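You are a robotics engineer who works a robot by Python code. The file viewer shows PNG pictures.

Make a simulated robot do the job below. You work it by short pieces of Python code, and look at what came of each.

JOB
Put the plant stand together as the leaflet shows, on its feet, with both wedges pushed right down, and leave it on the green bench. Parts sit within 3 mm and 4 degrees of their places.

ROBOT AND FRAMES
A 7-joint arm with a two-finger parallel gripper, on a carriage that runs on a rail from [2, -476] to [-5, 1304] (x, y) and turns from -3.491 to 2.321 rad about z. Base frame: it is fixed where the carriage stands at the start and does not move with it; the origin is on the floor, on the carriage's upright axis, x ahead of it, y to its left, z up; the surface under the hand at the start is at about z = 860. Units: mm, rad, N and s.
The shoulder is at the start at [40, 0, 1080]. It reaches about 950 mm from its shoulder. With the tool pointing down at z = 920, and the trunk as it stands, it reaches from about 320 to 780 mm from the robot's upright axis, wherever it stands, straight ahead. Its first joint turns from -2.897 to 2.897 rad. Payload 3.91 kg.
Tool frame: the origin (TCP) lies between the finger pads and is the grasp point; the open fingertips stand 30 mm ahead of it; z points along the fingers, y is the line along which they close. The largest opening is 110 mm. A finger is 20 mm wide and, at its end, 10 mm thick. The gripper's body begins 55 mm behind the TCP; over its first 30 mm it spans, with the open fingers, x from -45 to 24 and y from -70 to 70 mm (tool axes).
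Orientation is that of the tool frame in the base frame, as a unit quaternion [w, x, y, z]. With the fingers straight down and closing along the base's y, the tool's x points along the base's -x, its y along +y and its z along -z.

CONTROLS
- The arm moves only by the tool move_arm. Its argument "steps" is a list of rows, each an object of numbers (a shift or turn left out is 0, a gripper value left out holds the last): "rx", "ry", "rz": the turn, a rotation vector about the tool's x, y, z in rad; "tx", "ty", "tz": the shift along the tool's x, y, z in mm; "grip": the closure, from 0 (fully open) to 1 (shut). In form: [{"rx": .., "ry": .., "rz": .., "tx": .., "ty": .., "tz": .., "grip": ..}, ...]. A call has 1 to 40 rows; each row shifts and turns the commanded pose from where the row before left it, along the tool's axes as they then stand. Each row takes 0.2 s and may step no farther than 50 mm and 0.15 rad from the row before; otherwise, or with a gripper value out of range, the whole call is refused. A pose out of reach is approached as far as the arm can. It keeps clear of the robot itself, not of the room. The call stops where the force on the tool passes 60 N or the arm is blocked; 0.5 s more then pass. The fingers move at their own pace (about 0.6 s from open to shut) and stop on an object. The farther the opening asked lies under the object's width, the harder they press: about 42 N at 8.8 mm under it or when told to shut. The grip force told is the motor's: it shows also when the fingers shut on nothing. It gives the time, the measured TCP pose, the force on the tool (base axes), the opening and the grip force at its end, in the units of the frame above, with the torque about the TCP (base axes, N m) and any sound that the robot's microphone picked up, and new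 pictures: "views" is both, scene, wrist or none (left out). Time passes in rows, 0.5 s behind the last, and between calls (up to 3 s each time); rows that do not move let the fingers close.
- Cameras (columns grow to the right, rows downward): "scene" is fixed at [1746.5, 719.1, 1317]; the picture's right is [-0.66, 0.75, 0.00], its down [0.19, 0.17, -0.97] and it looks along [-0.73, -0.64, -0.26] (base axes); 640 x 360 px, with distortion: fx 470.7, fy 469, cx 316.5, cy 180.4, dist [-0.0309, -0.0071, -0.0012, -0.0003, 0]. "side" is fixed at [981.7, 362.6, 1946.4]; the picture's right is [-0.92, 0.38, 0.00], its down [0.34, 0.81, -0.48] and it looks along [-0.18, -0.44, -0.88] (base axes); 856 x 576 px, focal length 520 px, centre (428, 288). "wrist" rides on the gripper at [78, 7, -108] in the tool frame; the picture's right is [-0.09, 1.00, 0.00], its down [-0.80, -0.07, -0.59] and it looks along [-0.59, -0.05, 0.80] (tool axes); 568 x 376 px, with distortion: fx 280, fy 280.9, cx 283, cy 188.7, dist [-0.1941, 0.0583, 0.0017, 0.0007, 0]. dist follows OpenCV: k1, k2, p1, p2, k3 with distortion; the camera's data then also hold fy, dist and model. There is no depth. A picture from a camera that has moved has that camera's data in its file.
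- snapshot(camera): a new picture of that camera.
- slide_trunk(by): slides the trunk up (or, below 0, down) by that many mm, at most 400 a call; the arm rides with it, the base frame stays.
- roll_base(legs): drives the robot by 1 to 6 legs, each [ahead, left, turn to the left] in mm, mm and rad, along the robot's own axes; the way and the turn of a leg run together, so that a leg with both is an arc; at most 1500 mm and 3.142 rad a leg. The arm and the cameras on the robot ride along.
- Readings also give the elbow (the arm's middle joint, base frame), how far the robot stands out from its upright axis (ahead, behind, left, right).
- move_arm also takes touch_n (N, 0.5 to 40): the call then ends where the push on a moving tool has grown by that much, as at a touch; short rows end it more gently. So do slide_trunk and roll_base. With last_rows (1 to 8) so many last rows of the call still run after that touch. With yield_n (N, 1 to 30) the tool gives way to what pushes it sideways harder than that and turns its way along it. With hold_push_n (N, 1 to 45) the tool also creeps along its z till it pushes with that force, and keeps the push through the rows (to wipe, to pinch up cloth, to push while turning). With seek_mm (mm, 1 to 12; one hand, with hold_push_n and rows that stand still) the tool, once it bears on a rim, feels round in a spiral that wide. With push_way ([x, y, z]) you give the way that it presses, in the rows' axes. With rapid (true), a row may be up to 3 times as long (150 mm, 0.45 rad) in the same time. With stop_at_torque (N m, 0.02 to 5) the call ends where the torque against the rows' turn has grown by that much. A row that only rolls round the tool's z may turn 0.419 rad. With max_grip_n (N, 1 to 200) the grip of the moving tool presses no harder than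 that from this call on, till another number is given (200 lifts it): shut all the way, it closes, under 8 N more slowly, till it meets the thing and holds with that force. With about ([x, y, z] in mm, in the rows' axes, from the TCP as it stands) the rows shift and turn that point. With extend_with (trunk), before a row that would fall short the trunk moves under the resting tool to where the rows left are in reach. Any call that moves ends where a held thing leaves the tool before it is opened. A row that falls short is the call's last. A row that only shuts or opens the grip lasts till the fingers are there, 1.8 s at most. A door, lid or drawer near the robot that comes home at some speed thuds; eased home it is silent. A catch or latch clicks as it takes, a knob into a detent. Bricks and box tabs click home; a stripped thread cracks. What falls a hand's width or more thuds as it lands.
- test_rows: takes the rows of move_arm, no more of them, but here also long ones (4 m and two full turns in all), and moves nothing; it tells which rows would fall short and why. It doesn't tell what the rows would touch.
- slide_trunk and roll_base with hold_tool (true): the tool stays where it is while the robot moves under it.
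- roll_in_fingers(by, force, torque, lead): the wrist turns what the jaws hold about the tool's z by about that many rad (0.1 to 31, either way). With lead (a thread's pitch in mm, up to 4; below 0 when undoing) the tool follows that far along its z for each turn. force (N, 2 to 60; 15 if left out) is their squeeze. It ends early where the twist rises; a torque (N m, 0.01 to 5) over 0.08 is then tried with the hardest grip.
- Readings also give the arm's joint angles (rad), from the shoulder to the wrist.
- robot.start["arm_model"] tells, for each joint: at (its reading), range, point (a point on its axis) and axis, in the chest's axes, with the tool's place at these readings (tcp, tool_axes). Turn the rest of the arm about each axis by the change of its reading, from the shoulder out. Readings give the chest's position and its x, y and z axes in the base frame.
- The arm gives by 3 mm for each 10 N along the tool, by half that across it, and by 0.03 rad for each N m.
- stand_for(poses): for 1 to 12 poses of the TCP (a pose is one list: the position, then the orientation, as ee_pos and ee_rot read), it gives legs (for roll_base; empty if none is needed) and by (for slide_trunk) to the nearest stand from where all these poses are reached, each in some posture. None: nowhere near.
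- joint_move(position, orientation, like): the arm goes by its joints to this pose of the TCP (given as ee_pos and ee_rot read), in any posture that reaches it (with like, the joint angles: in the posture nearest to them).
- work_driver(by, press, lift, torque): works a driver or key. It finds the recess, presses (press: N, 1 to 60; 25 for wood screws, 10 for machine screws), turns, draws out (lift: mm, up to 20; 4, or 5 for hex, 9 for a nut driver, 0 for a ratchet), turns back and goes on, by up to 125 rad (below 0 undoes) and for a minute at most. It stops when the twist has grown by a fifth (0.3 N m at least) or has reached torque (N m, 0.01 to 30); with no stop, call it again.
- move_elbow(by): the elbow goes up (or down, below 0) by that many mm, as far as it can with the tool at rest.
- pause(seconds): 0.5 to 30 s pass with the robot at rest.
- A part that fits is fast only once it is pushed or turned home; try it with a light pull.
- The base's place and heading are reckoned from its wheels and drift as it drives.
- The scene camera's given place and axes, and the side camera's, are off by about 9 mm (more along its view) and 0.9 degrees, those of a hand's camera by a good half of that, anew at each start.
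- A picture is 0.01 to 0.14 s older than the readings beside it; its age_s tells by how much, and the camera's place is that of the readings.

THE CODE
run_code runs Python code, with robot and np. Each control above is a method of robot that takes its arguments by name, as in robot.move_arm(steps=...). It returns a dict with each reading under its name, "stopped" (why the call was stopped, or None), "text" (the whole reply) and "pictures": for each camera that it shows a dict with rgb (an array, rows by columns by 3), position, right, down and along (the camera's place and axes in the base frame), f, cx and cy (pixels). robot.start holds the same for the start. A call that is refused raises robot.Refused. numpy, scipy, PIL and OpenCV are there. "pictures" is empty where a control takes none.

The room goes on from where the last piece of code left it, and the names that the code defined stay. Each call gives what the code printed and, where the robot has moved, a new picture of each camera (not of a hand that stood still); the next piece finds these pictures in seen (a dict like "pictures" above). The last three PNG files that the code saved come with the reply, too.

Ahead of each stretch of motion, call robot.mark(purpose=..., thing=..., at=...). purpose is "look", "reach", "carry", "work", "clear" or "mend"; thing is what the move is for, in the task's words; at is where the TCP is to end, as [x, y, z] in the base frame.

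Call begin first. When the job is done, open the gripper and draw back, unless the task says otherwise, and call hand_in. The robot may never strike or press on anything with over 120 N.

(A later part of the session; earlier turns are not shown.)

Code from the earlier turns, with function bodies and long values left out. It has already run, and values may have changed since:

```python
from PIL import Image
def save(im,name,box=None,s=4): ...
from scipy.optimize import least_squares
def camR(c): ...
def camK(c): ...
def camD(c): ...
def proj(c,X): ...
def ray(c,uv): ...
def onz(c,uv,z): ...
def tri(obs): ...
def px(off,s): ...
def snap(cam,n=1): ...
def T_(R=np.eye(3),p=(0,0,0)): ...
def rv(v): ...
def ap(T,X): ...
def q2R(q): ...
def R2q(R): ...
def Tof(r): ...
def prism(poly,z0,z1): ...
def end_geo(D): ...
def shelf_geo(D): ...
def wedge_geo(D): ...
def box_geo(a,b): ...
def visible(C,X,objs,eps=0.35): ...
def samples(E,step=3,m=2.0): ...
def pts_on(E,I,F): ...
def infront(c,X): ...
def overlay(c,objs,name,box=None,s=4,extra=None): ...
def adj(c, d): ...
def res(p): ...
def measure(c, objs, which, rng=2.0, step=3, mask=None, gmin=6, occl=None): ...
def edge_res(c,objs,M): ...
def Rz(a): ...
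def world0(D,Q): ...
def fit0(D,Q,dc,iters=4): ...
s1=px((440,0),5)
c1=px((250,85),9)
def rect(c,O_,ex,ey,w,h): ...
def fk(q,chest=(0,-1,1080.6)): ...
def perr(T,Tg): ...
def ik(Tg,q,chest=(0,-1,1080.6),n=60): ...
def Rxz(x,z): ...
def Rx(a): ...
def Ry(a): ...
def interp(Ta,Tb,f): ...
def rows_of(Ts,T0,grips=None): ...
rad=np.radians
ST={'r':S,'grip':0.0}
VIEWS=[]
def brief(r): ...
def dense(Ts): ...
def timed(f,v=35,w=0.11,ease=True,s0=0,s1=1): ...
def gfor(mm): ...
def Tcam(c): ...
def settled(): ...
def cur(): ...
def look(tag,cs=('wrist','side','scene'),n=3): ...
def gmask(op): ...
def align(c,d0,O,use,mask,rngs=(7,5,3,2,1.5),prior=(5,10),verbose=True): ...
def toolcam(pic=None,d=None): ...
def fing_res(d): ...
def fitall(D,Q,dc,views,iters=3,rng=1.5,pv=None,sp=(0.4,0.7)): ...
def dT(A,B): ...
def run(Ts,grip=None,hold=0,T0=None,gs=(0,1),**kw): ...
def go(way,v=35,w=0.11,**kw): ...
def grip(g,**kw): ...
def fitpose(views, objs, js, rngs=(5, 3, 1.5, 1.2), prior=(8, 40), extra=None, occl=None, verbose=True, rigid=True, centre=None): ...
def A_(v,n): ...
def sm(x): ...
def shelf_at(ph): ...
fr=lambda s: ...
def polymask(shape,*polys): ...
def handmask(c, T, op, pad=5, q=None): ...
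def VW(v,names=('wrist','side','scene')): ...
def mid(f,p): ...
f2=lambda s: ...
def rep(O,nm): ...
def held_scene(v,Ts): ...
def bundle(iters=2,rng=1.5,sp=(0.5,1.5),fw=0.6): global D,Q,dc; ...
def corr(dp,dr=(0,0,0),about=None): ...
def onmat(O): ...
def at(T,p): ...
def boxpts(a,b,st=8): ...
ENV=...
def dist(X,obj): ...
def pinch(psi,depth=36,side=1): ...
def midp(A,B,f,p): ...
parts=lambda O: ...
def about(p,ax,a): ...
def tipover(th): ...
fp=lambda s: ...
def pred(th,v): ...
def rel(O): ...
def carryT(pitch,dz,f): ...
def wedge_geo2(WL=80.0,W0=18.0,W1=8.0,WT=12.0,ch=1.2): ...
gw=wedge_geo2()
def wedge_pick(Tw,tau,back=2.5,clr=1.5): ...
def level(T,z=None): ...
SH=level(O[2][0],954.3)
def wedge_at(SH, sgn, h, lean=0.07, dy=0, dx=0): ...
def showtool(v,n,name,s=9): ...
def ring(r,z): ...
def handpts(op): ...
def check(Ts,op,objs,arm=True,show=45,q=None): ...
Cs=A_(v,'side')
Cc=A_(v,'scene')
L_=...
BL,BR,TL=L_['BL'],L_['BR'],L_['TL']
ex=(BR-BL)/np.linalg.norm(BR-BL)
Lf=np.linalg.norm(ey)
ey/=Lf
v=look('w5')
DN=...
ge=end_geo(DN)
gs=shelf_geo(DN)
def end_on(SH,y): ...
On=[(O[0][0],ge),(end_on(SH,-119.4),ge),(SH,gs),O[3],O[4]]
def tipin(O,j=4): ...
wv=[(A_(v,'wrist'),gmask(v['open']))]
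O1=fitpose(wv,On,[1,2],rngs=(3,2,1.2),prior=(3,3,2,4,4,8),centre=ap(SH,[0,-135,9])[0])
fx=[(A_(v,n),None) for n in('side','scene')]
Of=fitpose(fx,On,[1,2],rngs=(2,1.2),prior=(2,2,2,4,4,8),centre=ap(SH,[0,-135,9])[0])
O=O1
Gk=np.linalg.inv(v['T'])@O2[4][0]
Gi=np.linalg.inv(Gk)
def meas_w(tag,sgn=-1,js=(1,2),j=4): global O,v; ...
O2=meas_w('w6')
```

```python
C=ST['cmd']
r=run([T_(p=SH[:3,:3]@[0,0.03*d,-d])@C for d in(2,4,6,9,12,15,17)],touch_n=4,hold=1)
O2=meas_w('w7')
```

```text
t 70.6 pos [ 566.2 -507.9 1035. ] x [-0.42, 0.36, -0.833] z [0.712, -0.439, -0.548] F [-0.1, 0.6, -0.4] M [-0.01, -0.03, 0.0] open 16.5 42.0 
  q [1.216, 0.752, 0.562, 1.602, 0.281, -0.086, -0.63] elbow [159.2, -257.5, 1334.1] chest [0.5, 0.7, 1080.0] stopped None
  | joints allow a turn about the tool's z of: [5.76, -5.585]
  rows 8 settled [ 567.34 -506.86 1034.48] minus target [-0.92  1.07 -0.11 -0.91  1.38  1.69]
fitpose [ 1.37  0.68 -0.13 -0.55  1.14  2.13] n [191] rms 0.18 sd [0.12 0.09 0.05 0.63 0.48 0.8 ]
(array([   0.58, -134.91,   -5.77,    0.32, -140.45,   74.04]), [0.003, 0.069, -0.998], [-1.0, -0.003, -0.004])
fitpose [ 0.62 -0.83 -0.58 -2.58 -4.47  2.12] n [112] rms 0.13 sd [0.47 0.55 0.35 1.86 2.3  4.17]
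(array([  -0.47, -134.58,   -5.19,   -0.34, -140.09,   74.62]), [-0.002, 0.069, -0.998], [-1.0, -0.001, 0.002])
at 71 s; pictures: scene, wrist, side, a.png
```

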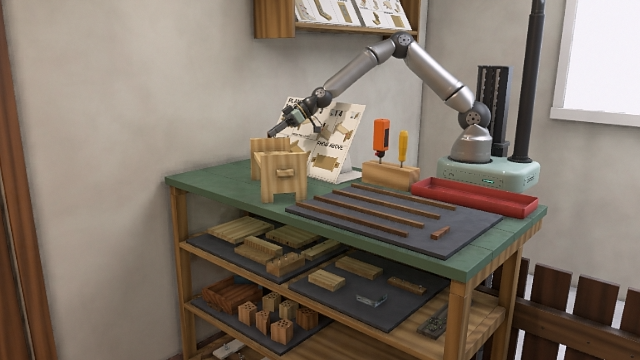

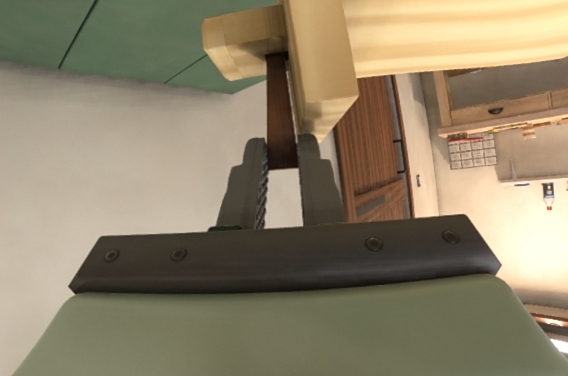

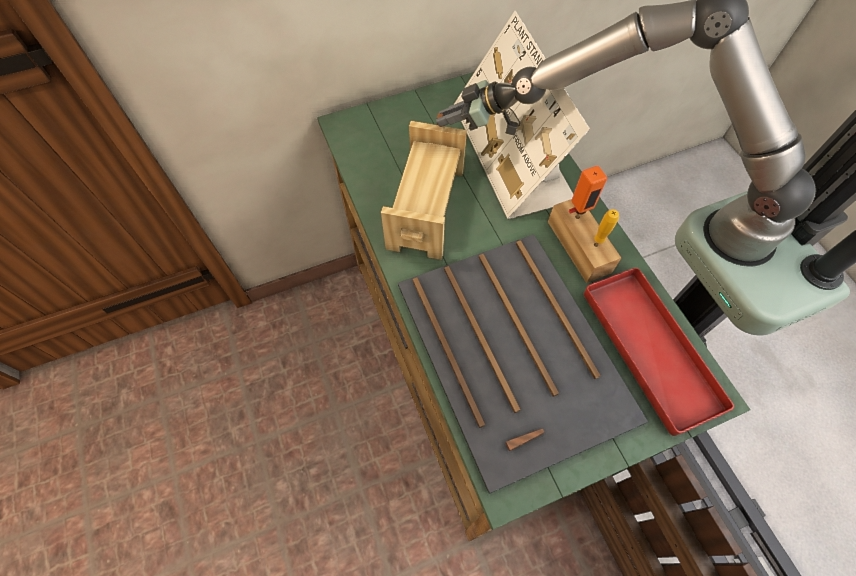

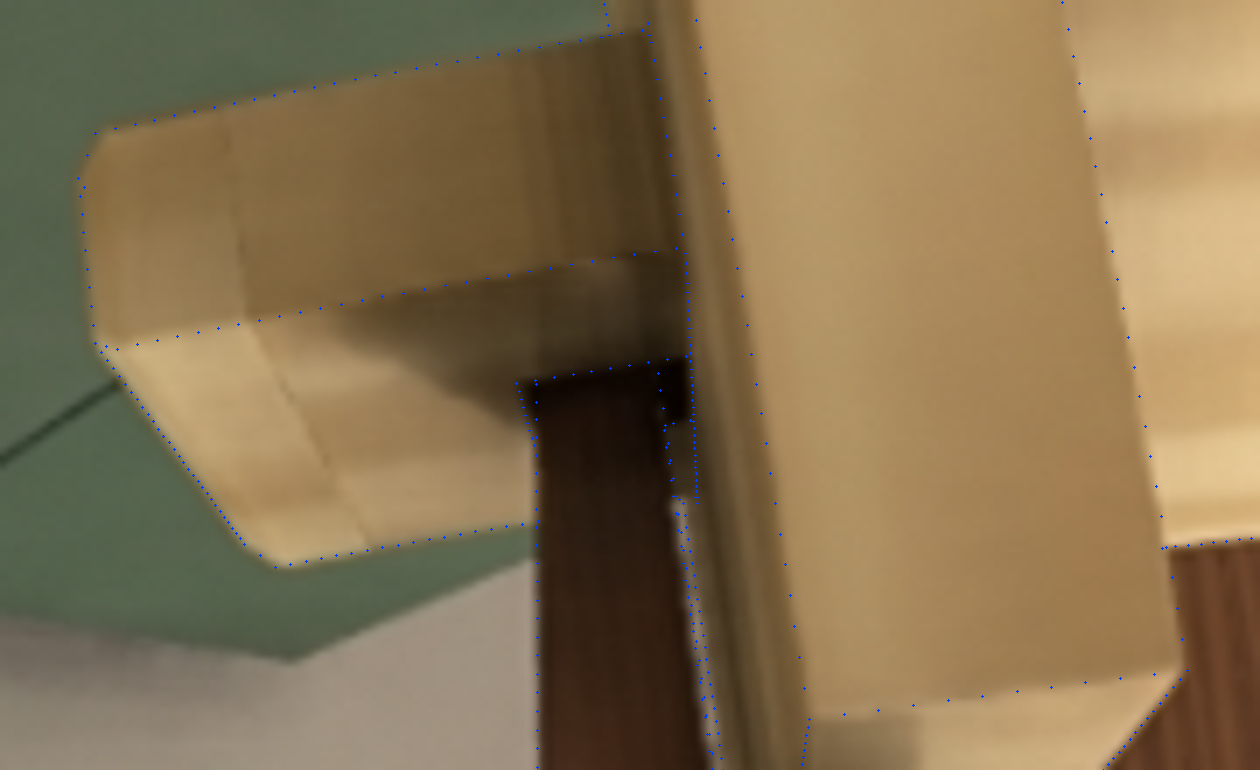

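```python
r=grip(gfor(24))
v=look('w8'); SHw=O2[2][0]
def seat(SH,sgn,head):
    # wedge lying against the end's face, head that high over the tenon
    le=np.arctan(5/80); h=head-80*np.cos(le); return wedge_at(SH,sgn,h,lean=le,dy=-3.0)
O=list(O2); O[4]=(seat(SHw,-1,32),gw)
overlay(A_(v,'wrist'),O,'a.png',(190,0,370,180),6)
```

```text
t 71.2 pos [ 565.8 -508.2 1035. ] x [-0.422, 0.361, -0.831] z [0.711, -0.437, -0.551] F [0.4, -0.3, 0.3] M [0.0, 0.0, 0.0] open 23.5 0.1 
  q [1.218, 0.752, 0.564, 1.602, 0.281, -0.084, -0.63] elbow [157.0, -258.0, 1336.5] chest [0.5, 0.7, 1080.0] stopped None
  | mean force: [0.0, -0.19, -0.51]
  | joints allow a turn about the tool's z of: [5.76, -5.585]
at 71 s; pictures: scene, wrist, side, a.png
```

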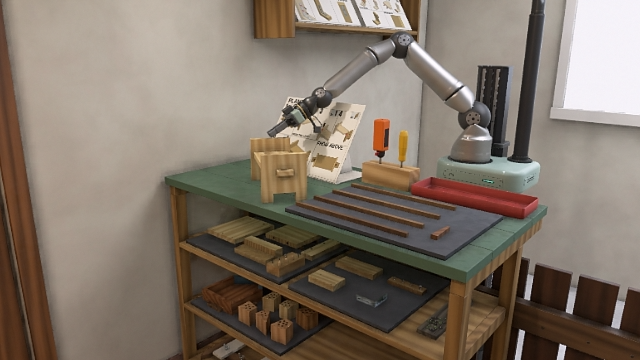

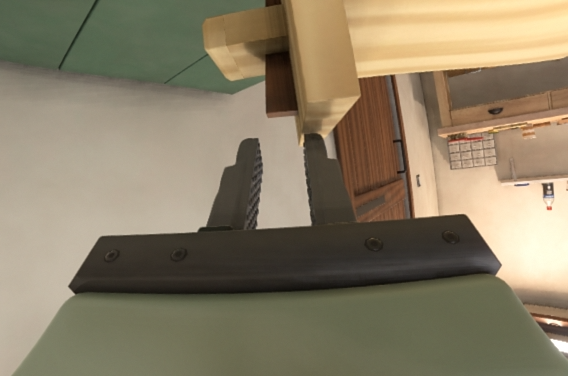

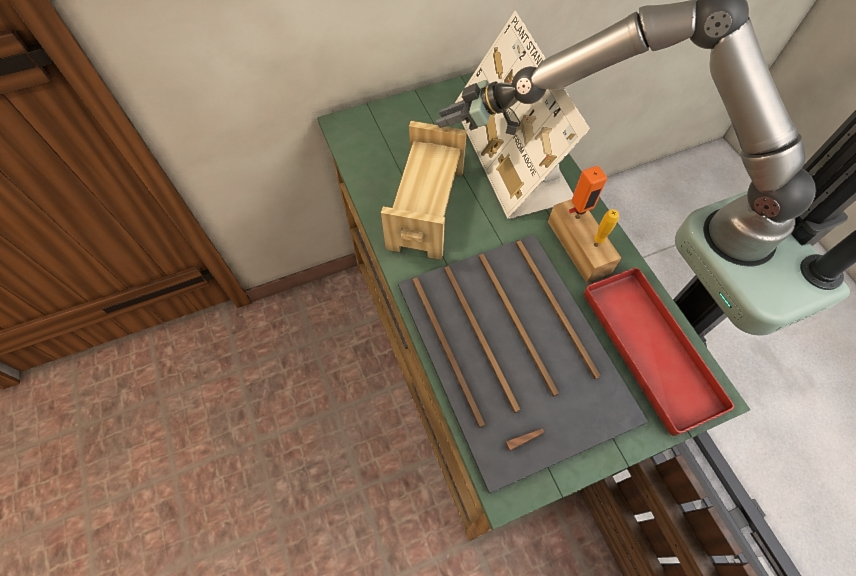

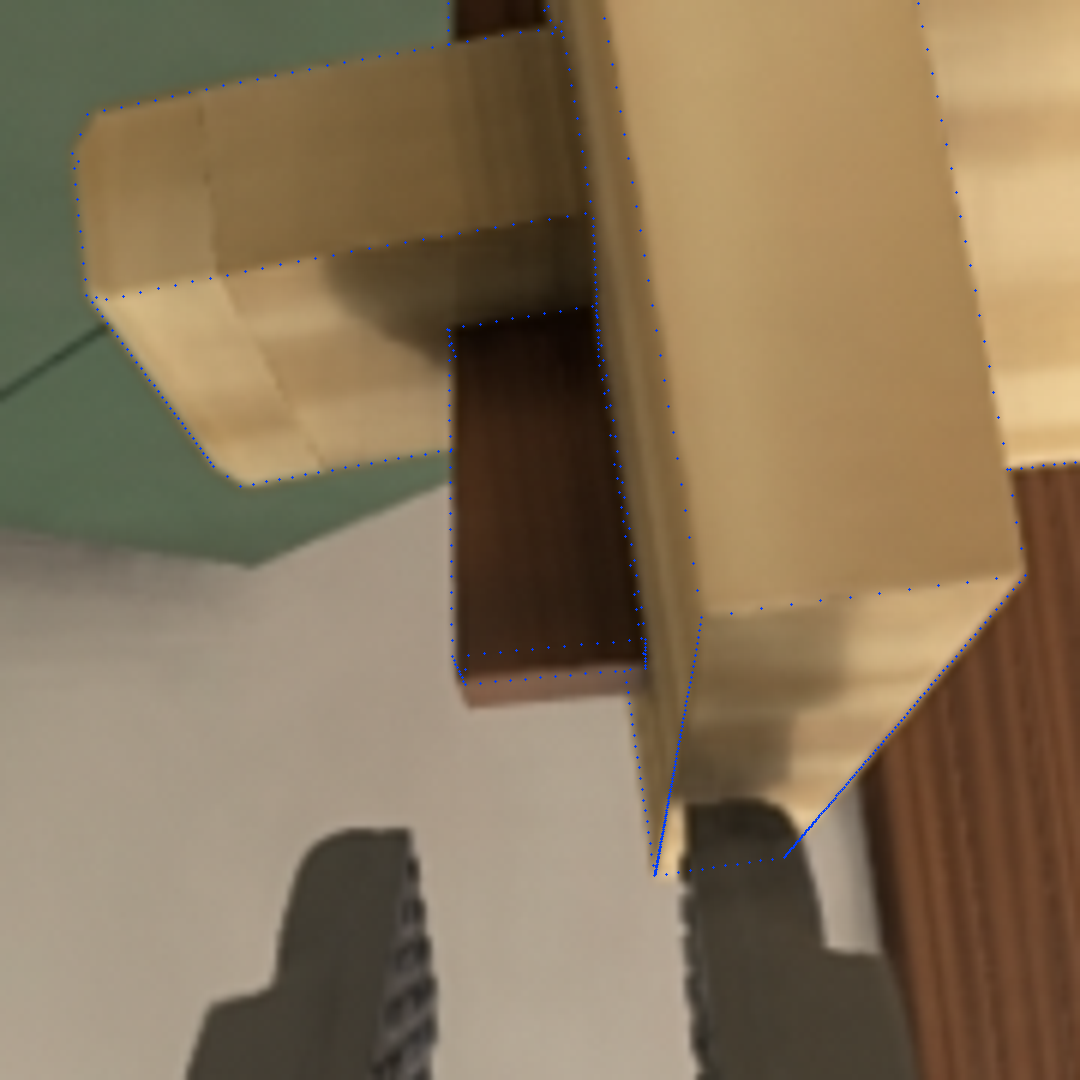

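```python
O[4]=(seat(SHw,-1,34),gw); wv=[(A_(v,'wrist'),gmask(v['open']))]
O=fitpose(wv,O,[1,2,4],rngs=(3,2,1.2),prior=(3,3,2,4,4,8),centre=ap(SHw,[0,-135,9])[0]); O=fitpose(wv,O,[4],rngs=(3,2,1.2),prior=(0.4,0.4,3,8,8,8)); print(tipin(O))
SH=level(O[2][0]); SH[:3,3]+=ap(O[2][0],[0,-135,0])[0]-ap(SH,[0,-135,0])[0]; print(SH[:3,3],SH[:3,0].round(4).tolist())
def pusher(SH,sgn,h,tilt=rad(28),out=14.5,dx=0):
    # shut fingertips: their leading edge h over the tenon's top, over the wedge on side sgn
    R=Rx(-sgn*0.0625)@Rxz([-np.cos(tilt),0,-np.sin(tilt)],[np.sin(tilt),0,-np.cos(tilt)])
    return SH@T_(R,np.array([dx,sgn*(128+out),9+h])-R@[10,0,30])
C=ST['cmd']; Tpp=pusher(SH,-1,40)
way=[interp(C,pusher(SH,-1,62,out=13),0.35),pusher(SH,-1,58,out=15),Tpp]
f=dense([C]+way); Ts=[f(s) for s in np.linspace(0,1,30)]
check(Ts,24*(1-np.clip(np.linspace(0,1,30)/0.6,0,1)),{**ENV,**parts(O)},show=30); check([pusher(SH,-1,30)],0,{**ENV,**parts(O)},show=30)
print(ap(np.linalg.inv(SH)@Tpp,[[0,0,-205],[10,0,30]]))
print(robot.test_rows(steps=rows_of(timed(f,v=25,w=0.09),C))['text'])
```

```text
fitpose [ 0.04  0.07 -0.02 -0.04  0.35 -0.64] n [210] rms 0.23 sd [0.11 0.08 0.05 0.66 0.5  0.81]
fitpose [-0.09 -0.06  0.31 -8.35 -6.64 -0.11] n [19] rms 0.17 sd [0.33 0.27 0.12 7.37 7.71 7.92]
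(array([   0.78, -132.35,  -36.55,   -0.03, -137.09,   43.31]), [0.01, 0.059, -0.998], [-1.0, 0.0, -0.01])
[ 669.07 -405.69  953.19] [0.8238, -0.5669, 0.0]
{'fingers-B': (1.4, 0), 'fingers-w2': (6.0, 29), 'fore-leaflet': (18.5, 0)} of 30 reach 678 q [ 0.81  0.85 -0.    1.08  0.22  0.76 -0.31]
{'fingers-B': (1.7, 0), 'fingers-shelf': (29.4, 0), 'fingers-w2': (-4.0, 0)} of 1 reach 672 q [ 0.78  0.86 -0.05  1.09  0.27  0.74 -0.35]
[[-101.5  -155.75  260.77]
 [   0.   -142.5    49.  ]]
every row is in reach
at 71 s; pictures: scene, wrist, side
```

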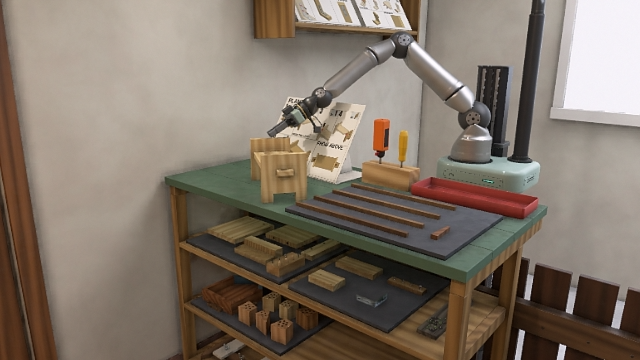

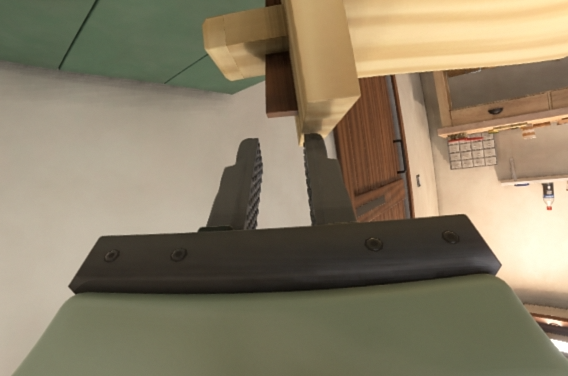

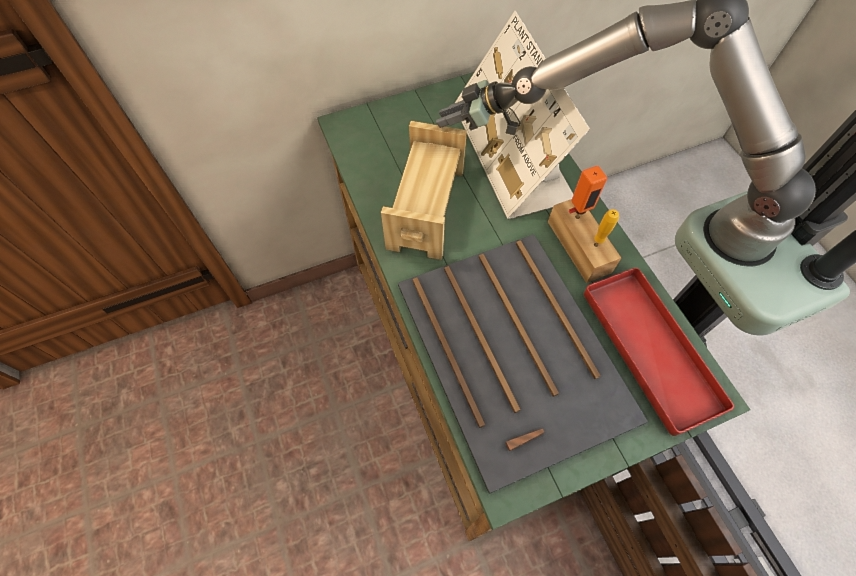

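```python
robot.mark(purpose='work',thing='first wedge (push right down)',at=[float(x) for x in pusher(SH,-1,32)[:3,3]])
Ts=timed(dense([C]+way[:2]),v=25,w=0.09)+[pusher(SH,-1,h,out=15) for h in(52,45,40)]
r=run(Ts,grip=1.0,gs=(0,0.35))
v=look('w9'); wv=[(A_(v,'wrist'),gmask(0))]
O1=fitpose(wv,O,[1,2,4],rngs=(4,3,2,1.2),prior=(3,3,2,4,4,8),centre=ap(SH,[0,-135,9])[0])
print('finger edge in shelf',ap(np.linalg.inv(O1[2][0])@v['T'],[[10,0,30],[10,10,30],[10,-10,30]]))
overlay(A_(v,'wrist'),O1,'a.png',(190,20,370,220),6)
```

```text
t 73.6 pos [ 581.5 -521.9 1032.2] x [-0.711, 0.525, -0.468] z [0.419, -0.217, -0.881] F [0.3, -0.5, 0.5] M [0.0, -0.01, 0.01] open 0.0 32.4 
  q [0.787, 0.845, -0.038, 1.089, 0.265, 0.756, -0.34] elbow [257.4, -221.1, 1304.5] chest [0.5, 0.7, 1080.1] stopped None
  | joints allow a turn about the tool's z of: [3.665, -3.142]
  rows 10 settled [ 581.83 -521.1  1033.7 ] minus target [-0.73  1.02  0.39  4.41 -0.72 -0.42]
fitpose [-0.23 -0.12 -0.12 -0.83 -3.05  0.15] n [215] rms 0.22 sd [0.1  0.07 0.12 1.26 1.16 0.65]
finger edge in shelf [[  -0.95 -142.18   49.52]
 [  -0.94 -132.2    50.18]
 [  -0.96 -152.16   48.87]]
at 74 s; pictures: scene, wrist, side, a.png
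```

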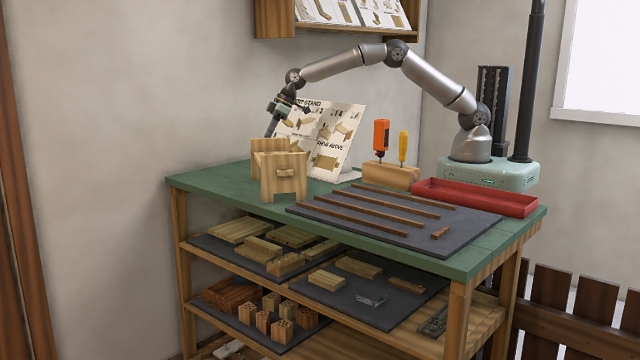

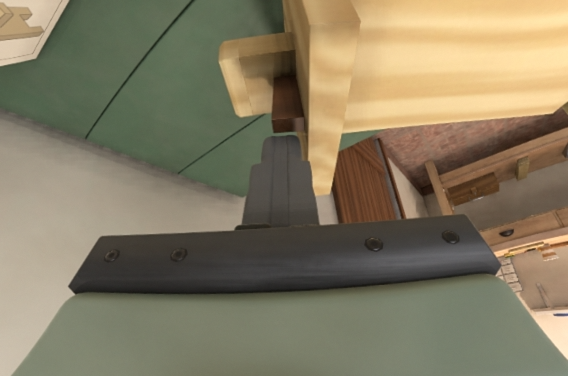

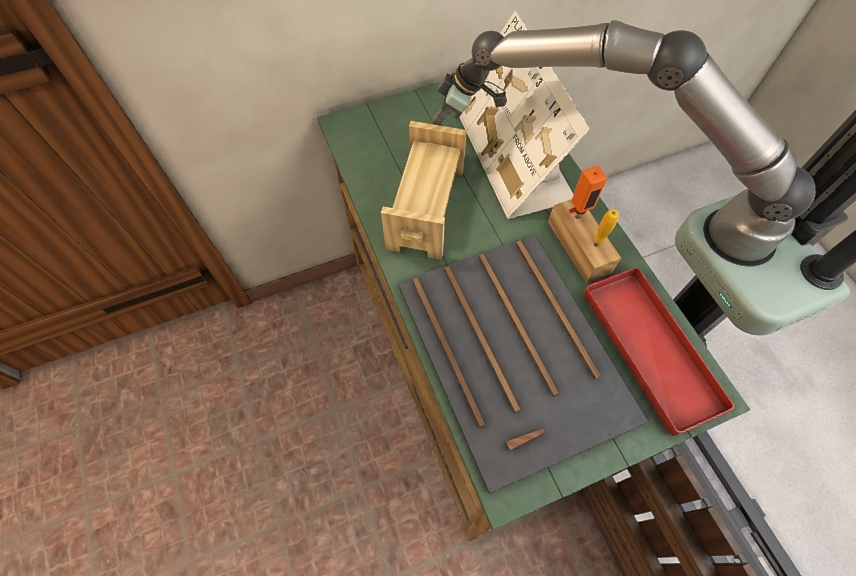

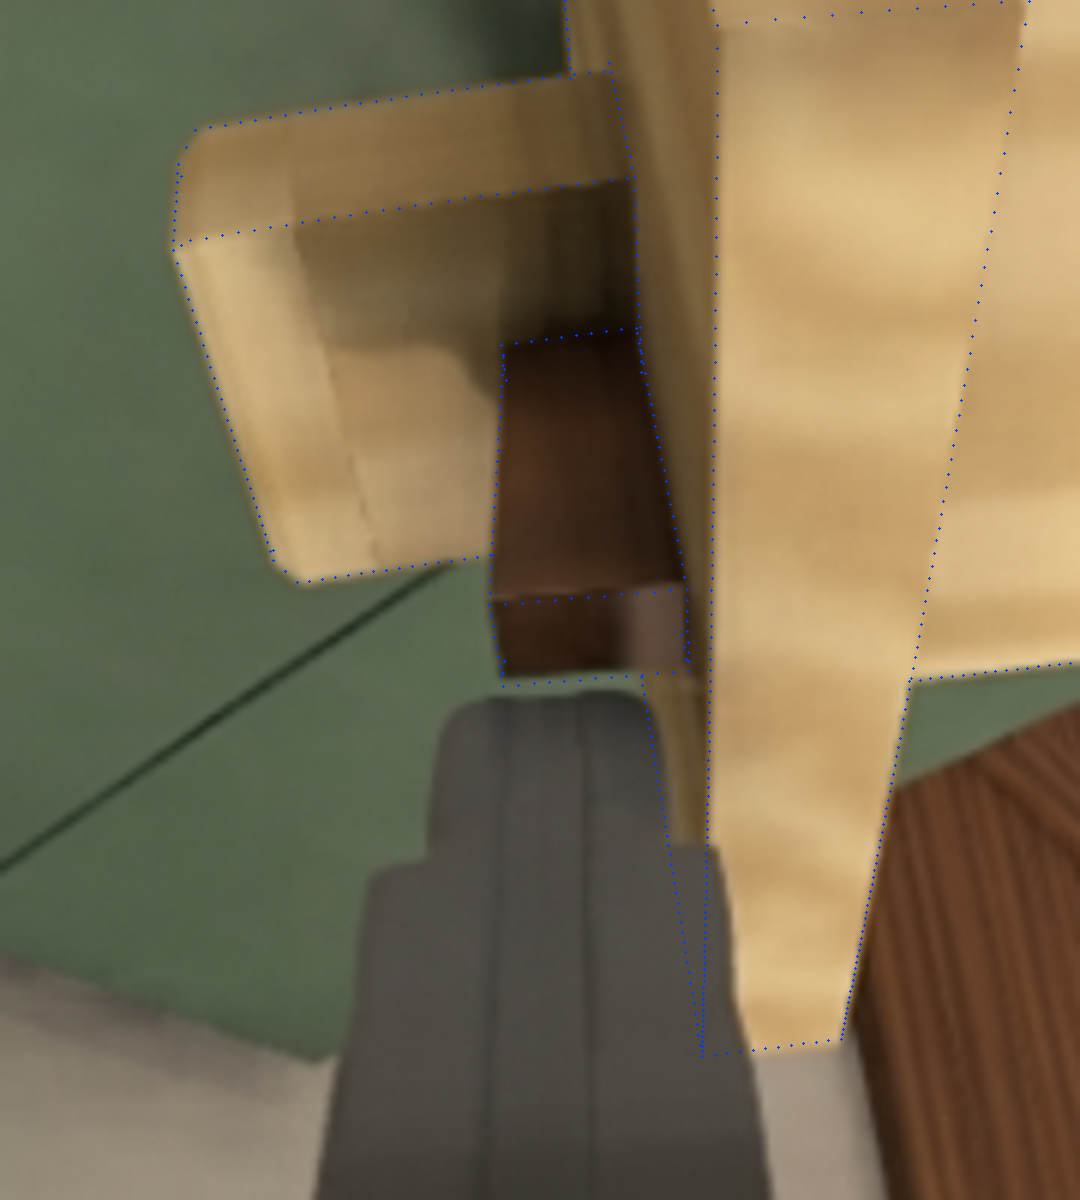

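```python
def press_rows(C,free,over,step=1.5,shift=(0,0,0)):
    z=C[:3,2]; Cm=0.15*np.eye(3)+0.15*np.outer(z,z); d=Cm@[0,0,-1.]; d/=abs(d[2]); P0=np.array(shift,float)
    Ts=[T_(p=P0+[0,0,-free*f])@C for f in(0.4,0.75,1)]
    return Ts+[T_(p=d*s)@Ts[-1] for s in np.arange(step,over+0.01,step)]
C=ST['cmd']
r=run(press_rows(C,6,13.5,shift=SH[:3,:3]@[0.7,-1.3,0]),touch_n=32,hold=0)
v=look('w10'); wv=[(A_(v,'wrist'),gmask(0))]
O1=fitpose(wv,O,[1,2],rngs=(4,3,2,1.2),prior=(3,3,2,8,8,8),centre=ap(SH,[0,-135,9])[0])
print('finger edge in shelf',ap(np.linalg.inv(O1[2][0])@v['T'],[[10,0,30]]))
overlay(A_(v,'wrist'),O1,'a.png',(190,20,370,220),6)
```

```text
t 76.5 pos [ 583.6 -525.7 1021.5] x [-0.706, 0.523, -0.478] z [0.426, -0.226, -0.876] F [0.2, -0.2, 12.9] M [-0.02, -0.06, 0.01] open 0.0 32.2 
  q [0.792, 0.864, -0.033, 1.087, 0.271, 0.728, -0.351] elbow [256.6, -222.9, 1297.2] chest [-0.9, 0.4, 1081.1] stopped None
  | joints allow a turn about the tool's z of: [3.665, -3.142]
  rows 12 settled [ 583.04 -524.36 1021.1 ] minus target [-2.17  0.71  7.29 -1.71 -6.6  -2.44]
fitpose [-1.34  0.49 -1.09  3.47  1.12 -0.16] n [194] rms 0.27 sd [0.1  0.06 0.11 1.16 1.08 0.66]
finger edge in shelf [[   3.2  -144.1    37.94]]
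at 76 s; pictures: scene, wrist, side, a.png
```

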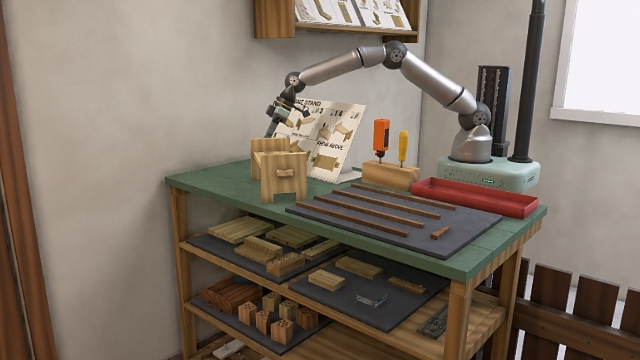

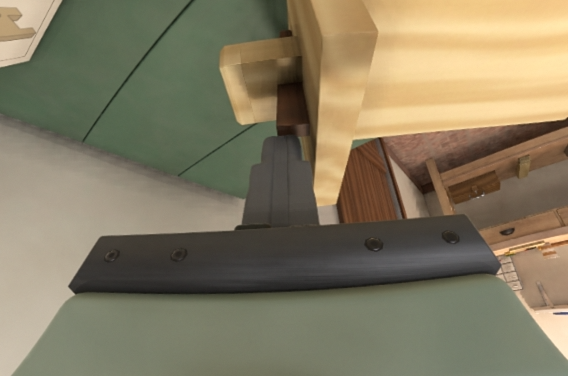

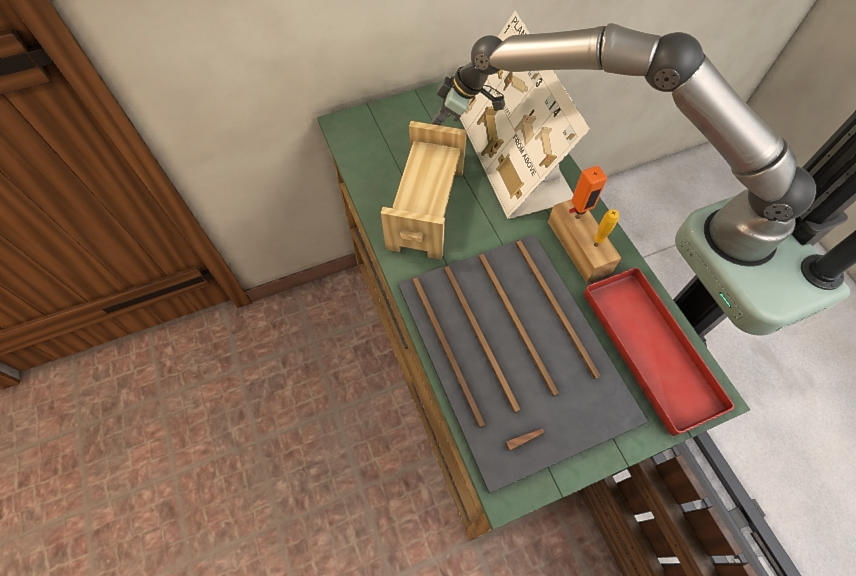

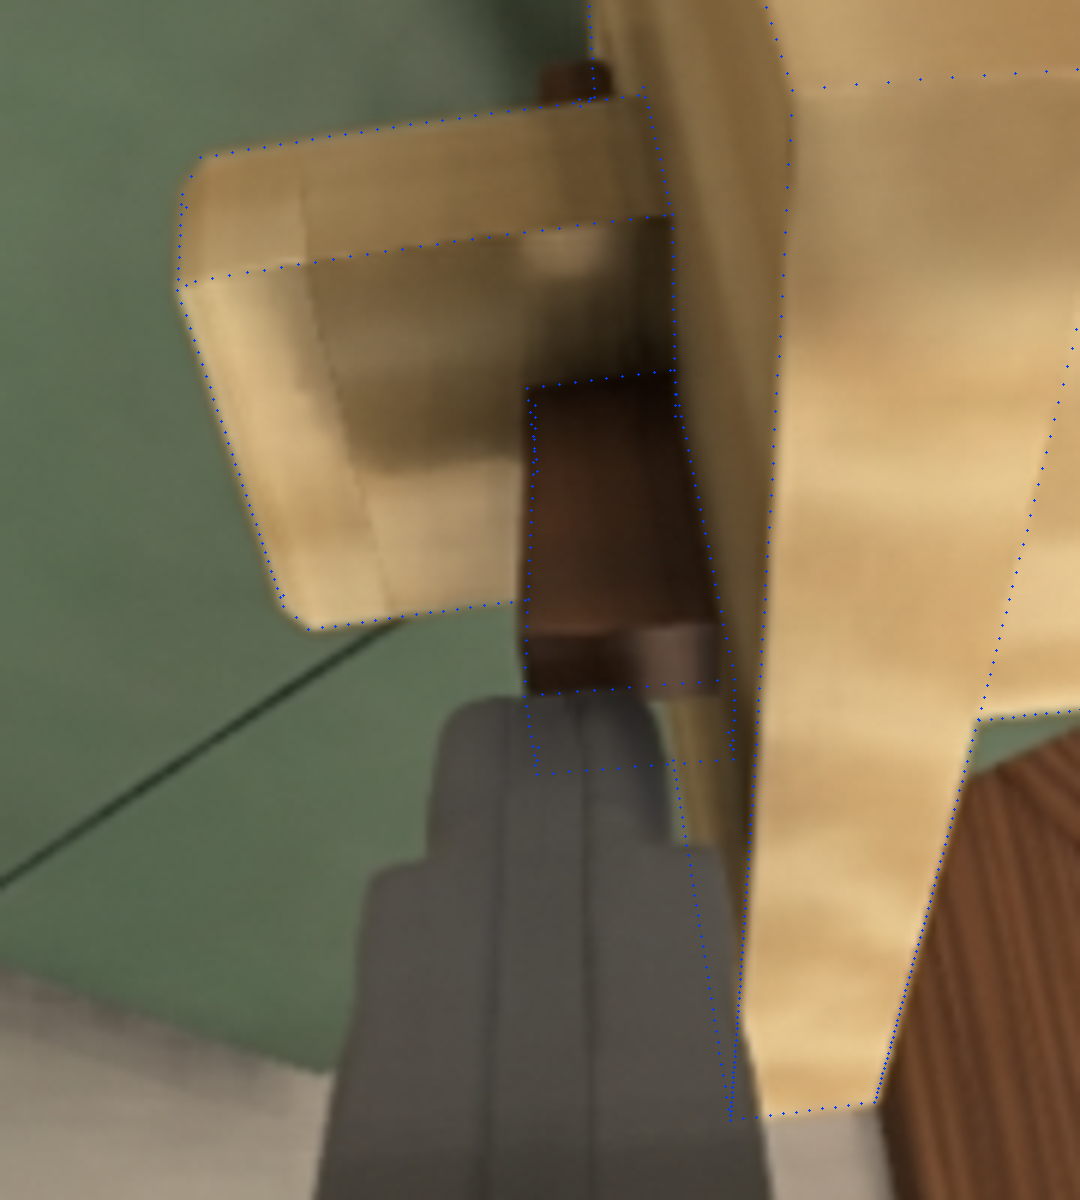

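```python
O1[4]=(seat(O1[2][0],-1,28.5),gw)
O1=fitpose(wv,O1,[2],rngs=(2,1.2),prior=(2,2,2,5,5,5),centre=ap(SH,[0,-135,9])[0])
O1=fitpose(wv,O1,[1],rngs=(2,1.2),prior=(2,2,2,10,10,10),centre=ap(SH,[0,-119,0])[0])
O1=fitpose(wv,O1,[4],rngs=(3,2,1.2),prior=(0.4,0.4,3,15,15,8),centre=ap(SH,[0,-135,9])[0]); print(tipin(O1)); rel(O1)
overlay(A_(v,'wrist'),O1,'a.png',(210,20,350,150),9)
save((255*(v['wrist']['f32']/255)**0.6).astype(np.uint8),'b.png',(210,20,350,150),9)
# finished picture on the leaflet, rectified from wrist views
ims=[]
for t_ in('a1','a2','r1'):
    x=[u for u in VIEWS if u['tag']==t_][0]; ims.append(rect(A_(x,'wrist'),TL+(BL-TL)*0.5+(BR-BL)*0.0,(BR-BL),(BL-TL)*0.5,1400,500))
Image.fromarray(np.vstack(ims)).save('c.png')
```

```text
fitpose [-0.14 -0.01  0.05  0.79  1.28 -1.37] n [116] rms 0.12 sd [0.21 0.25 0.36 2.41 2.7  2.99]
fitpose [ 1.71 -0.82 -1.06 -7.53 -5.09  0.53] n [71] rms 0.14 sd [0.29 0.27 0.31 2.78 4.72 2.29]
fitpose [ 0.14 -0.06  1.3  -0.25  5.93  0.23] n [22] rms 0.11 sd [ 0.32  0.22  0.53  9.97 12.99  7.82]
(array([   0.07, -132.06,  -41.09,    0.34, -136.77,   38.77]), [-0.003, 0.059, -0.998], [-1.0, -0.002, 0.003])
E mortise centre in shelf [   1.71 -118.74   -0.99] tilt [-6.16 -4.5  -6.46] feet [ 601.53 -504.36  857.04]
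F mortise centre in shelf [ -0.42 146.85   1.37] tilt [ -3.39 -10.68   6.16] feet [ 751.32 -284.72  859.93]
shelf [ 667.74 -405.3   952.41] [0.5682, 0.8229, 0.002] [0.8229, -0.5682, -0.0034]
at 76 s; pictures: a.png, b.png, c.png
```

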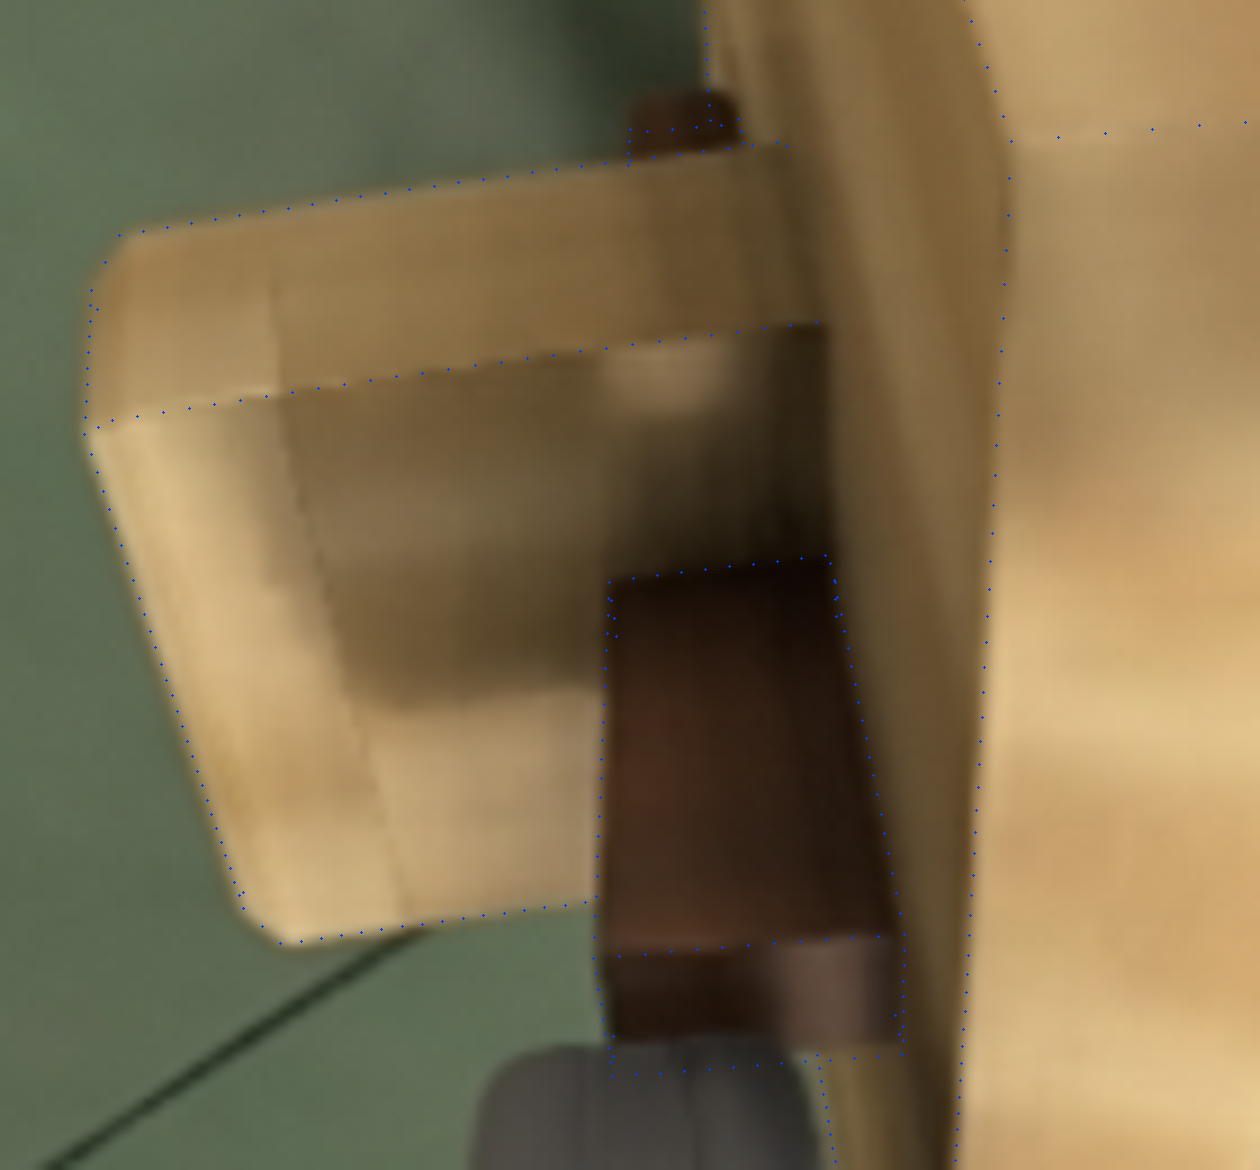

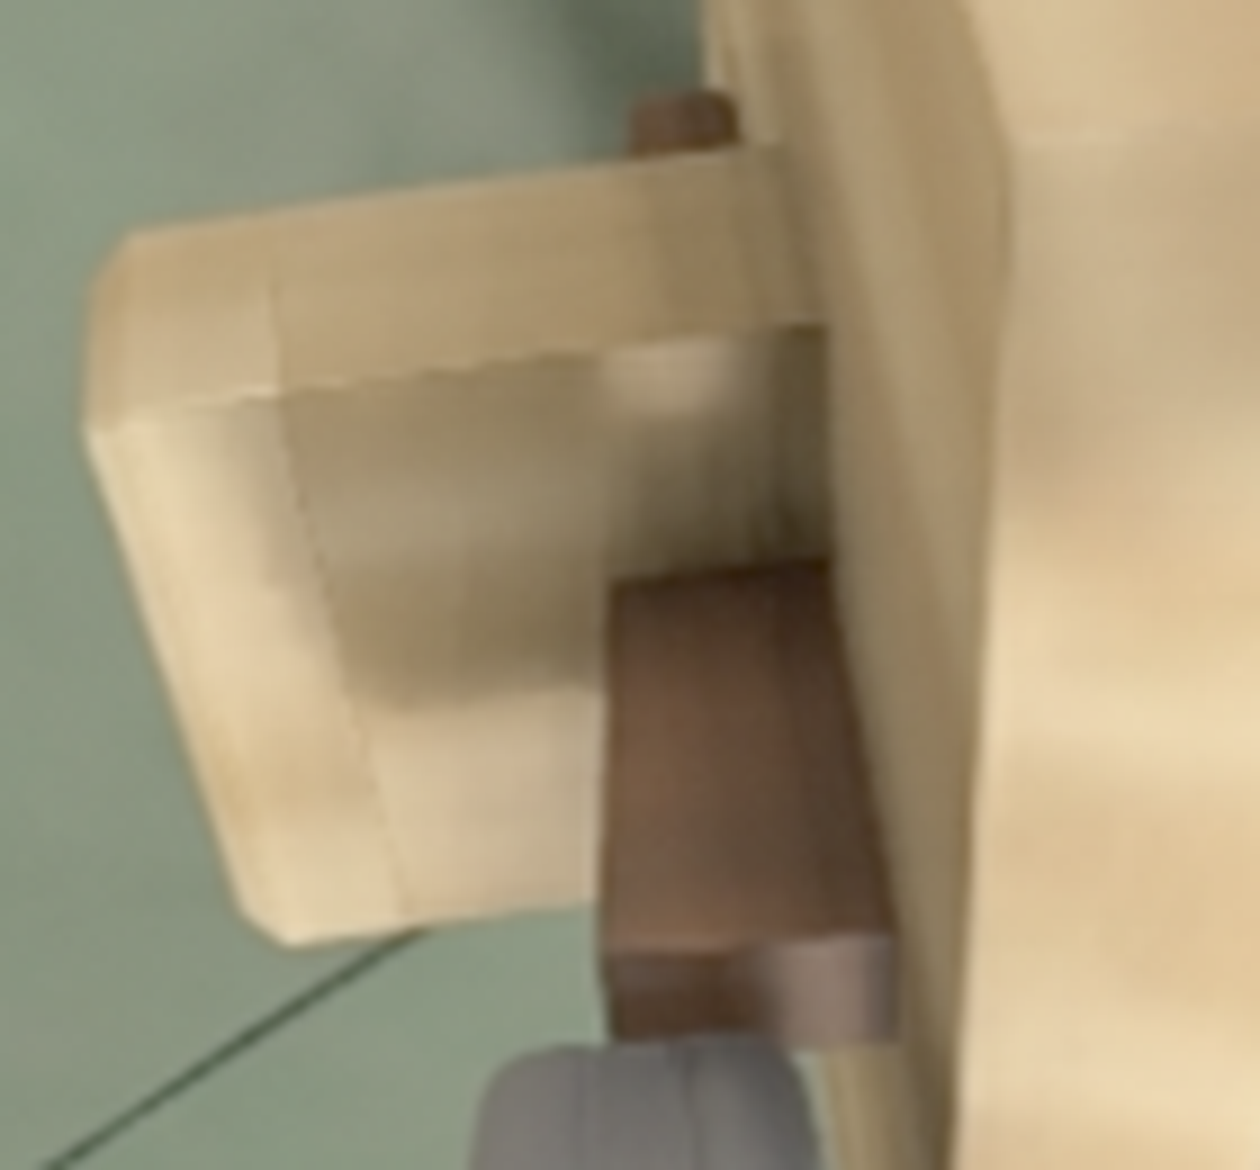

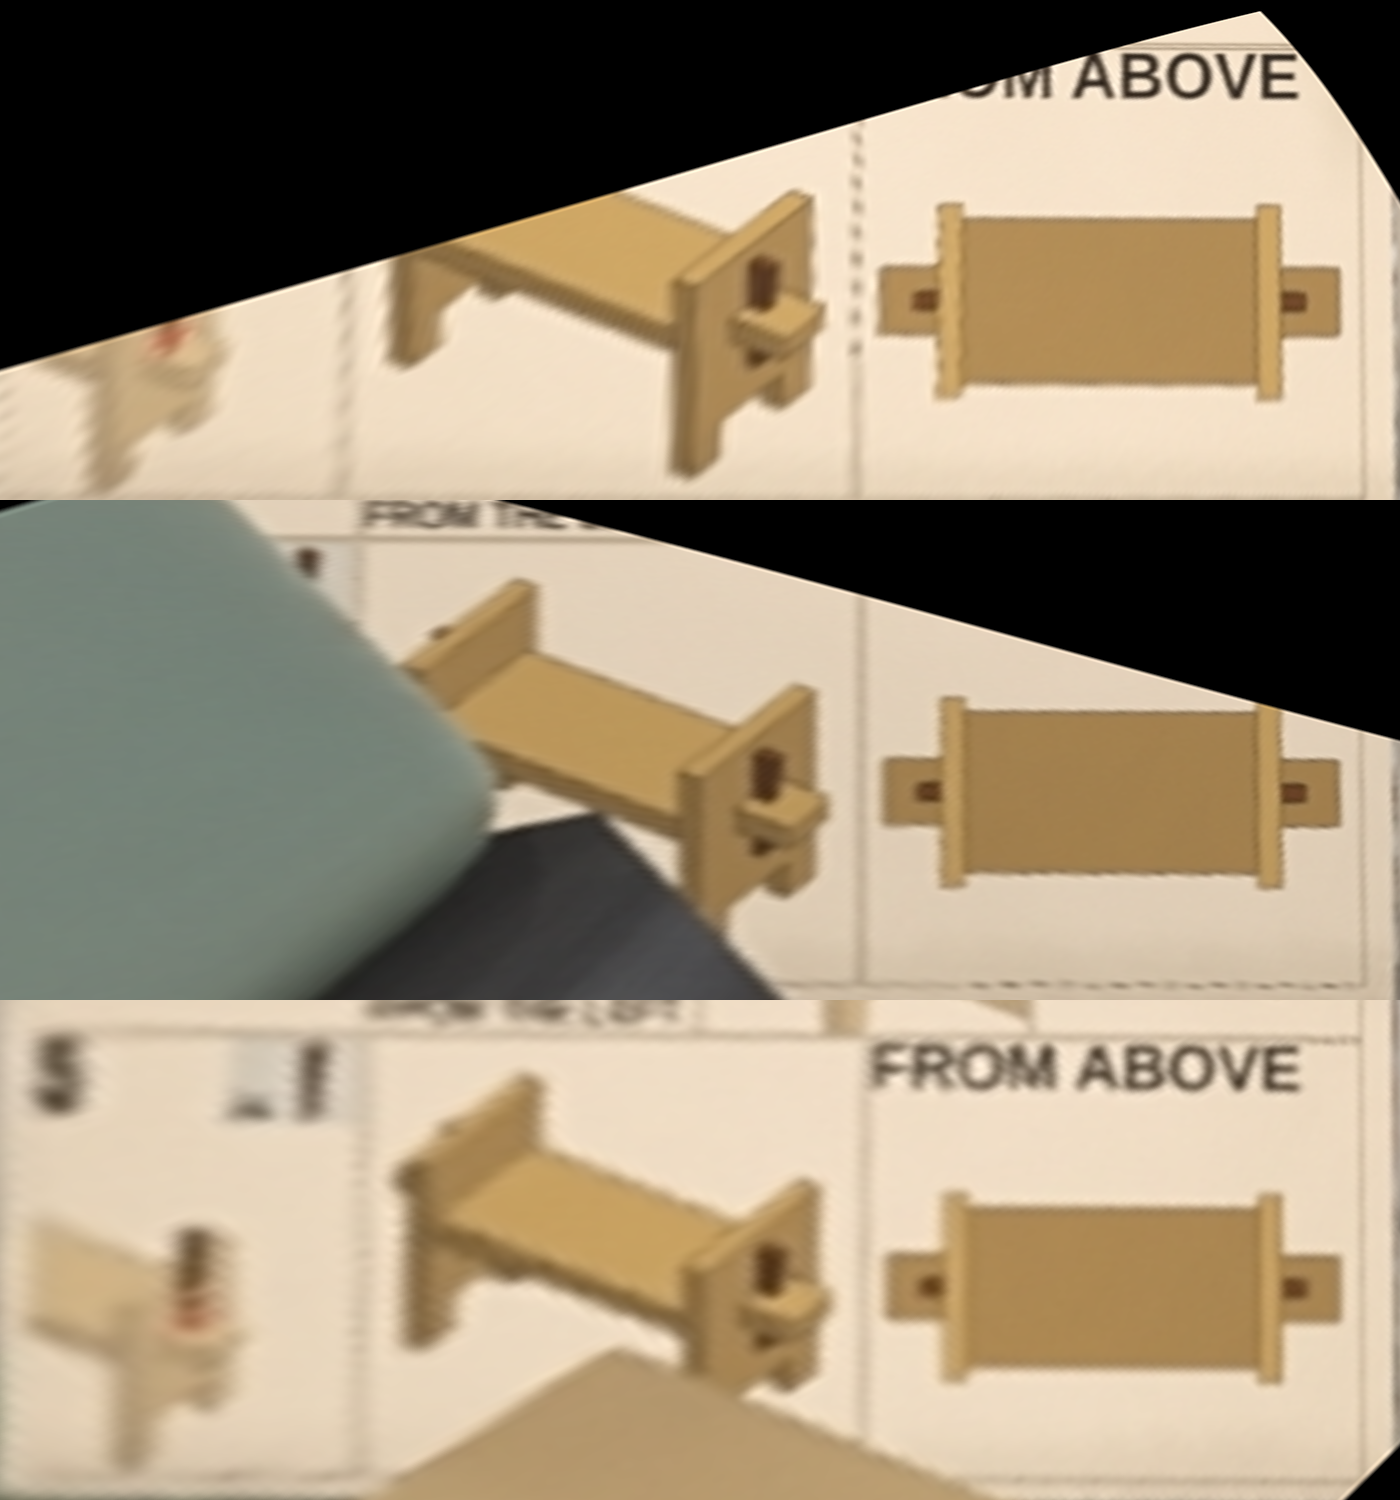

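```python
c=A_(v,'wrist'); k=px((210,20),9); Sw=O1[2][0]
obs=[((0,-9,6),k(893,933)),((0,9,6),k(600,957)),((0,-9,-6),k(897,1043)),((0,9,-6),k(613,1046)),((79,-3.3,6),k(727,89)),((79,3.3,6),k(637,97))]
T0=seat(Sw,-1,29); print(ap(np.linalg.inv(Sw)@T0,[o[0] for o in obs]))
def wfit(c,Sw,T0,obs):
    cc=ap(Sw,[0,np.sign(ap(np.linalg.inv(Sw)@T0,[0,0,0])[0,1])*135,0])[0]
    def mk(p): return T_(p=cc+Sw[:3,:3]@p[:3])@T_(rv(Sw[:3,:3]@p[3:]*1e-3))@T_(p=-cc)@T0
    o=least_squares(lambda p:np.r_[((proj(c,ap(mk(p),[x[0] for x in obs]))-np.array([x[1] for x in obs]))/0.4).ravel(),p/[0.4,0.6,10,15,80,20]],np.zeros(6))
    print(o.x,(o.fun[:-6]*0.4).round(1),np.sqrt(np.diag(np.linalg.inv(o.jac.T@o.jac)))); return mk(o.x)
if ap(np.linalg.inv(Sw)@T0,[0,-9,6])[0,1]<-137: obs=[((a[0],-a[1],a[2]),b) for a,b in obs]
O1[4]=(wfit(c,Sw,T0,obs),gw); print(tipin(O1))
overlay(c,O1,'a.png',(210,20,350,150),7)
```

```text
[[  -6.   -128.01   38.56]
 [  -6.   -145.97   37.44]
 [   6.   -128.01   38.56]
 [   6.   -145.97   37.44]
 [  -6.   -128.77  -40.64]
 [  -6.   -135.36  -41.05]]
[ 0.63  0.16 -1.62 -2.09 49.34 -6.33] [ 0.8 -0.4 -0.6 -0.7 -0.1 -0.2 -0.2  1.6 -0.1 -0.2  0.2 -0.3] [ 0.36  0.11  0.38  3.02  5.32 11.61]
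(array([  -1.41, -131.92,  -43.42,    2.49, -136.76,   36.34]), [-0.049, 0.06, -0.997], [-0.999, 0.006, 0.049])
at 76 s; pictures: a.png
```

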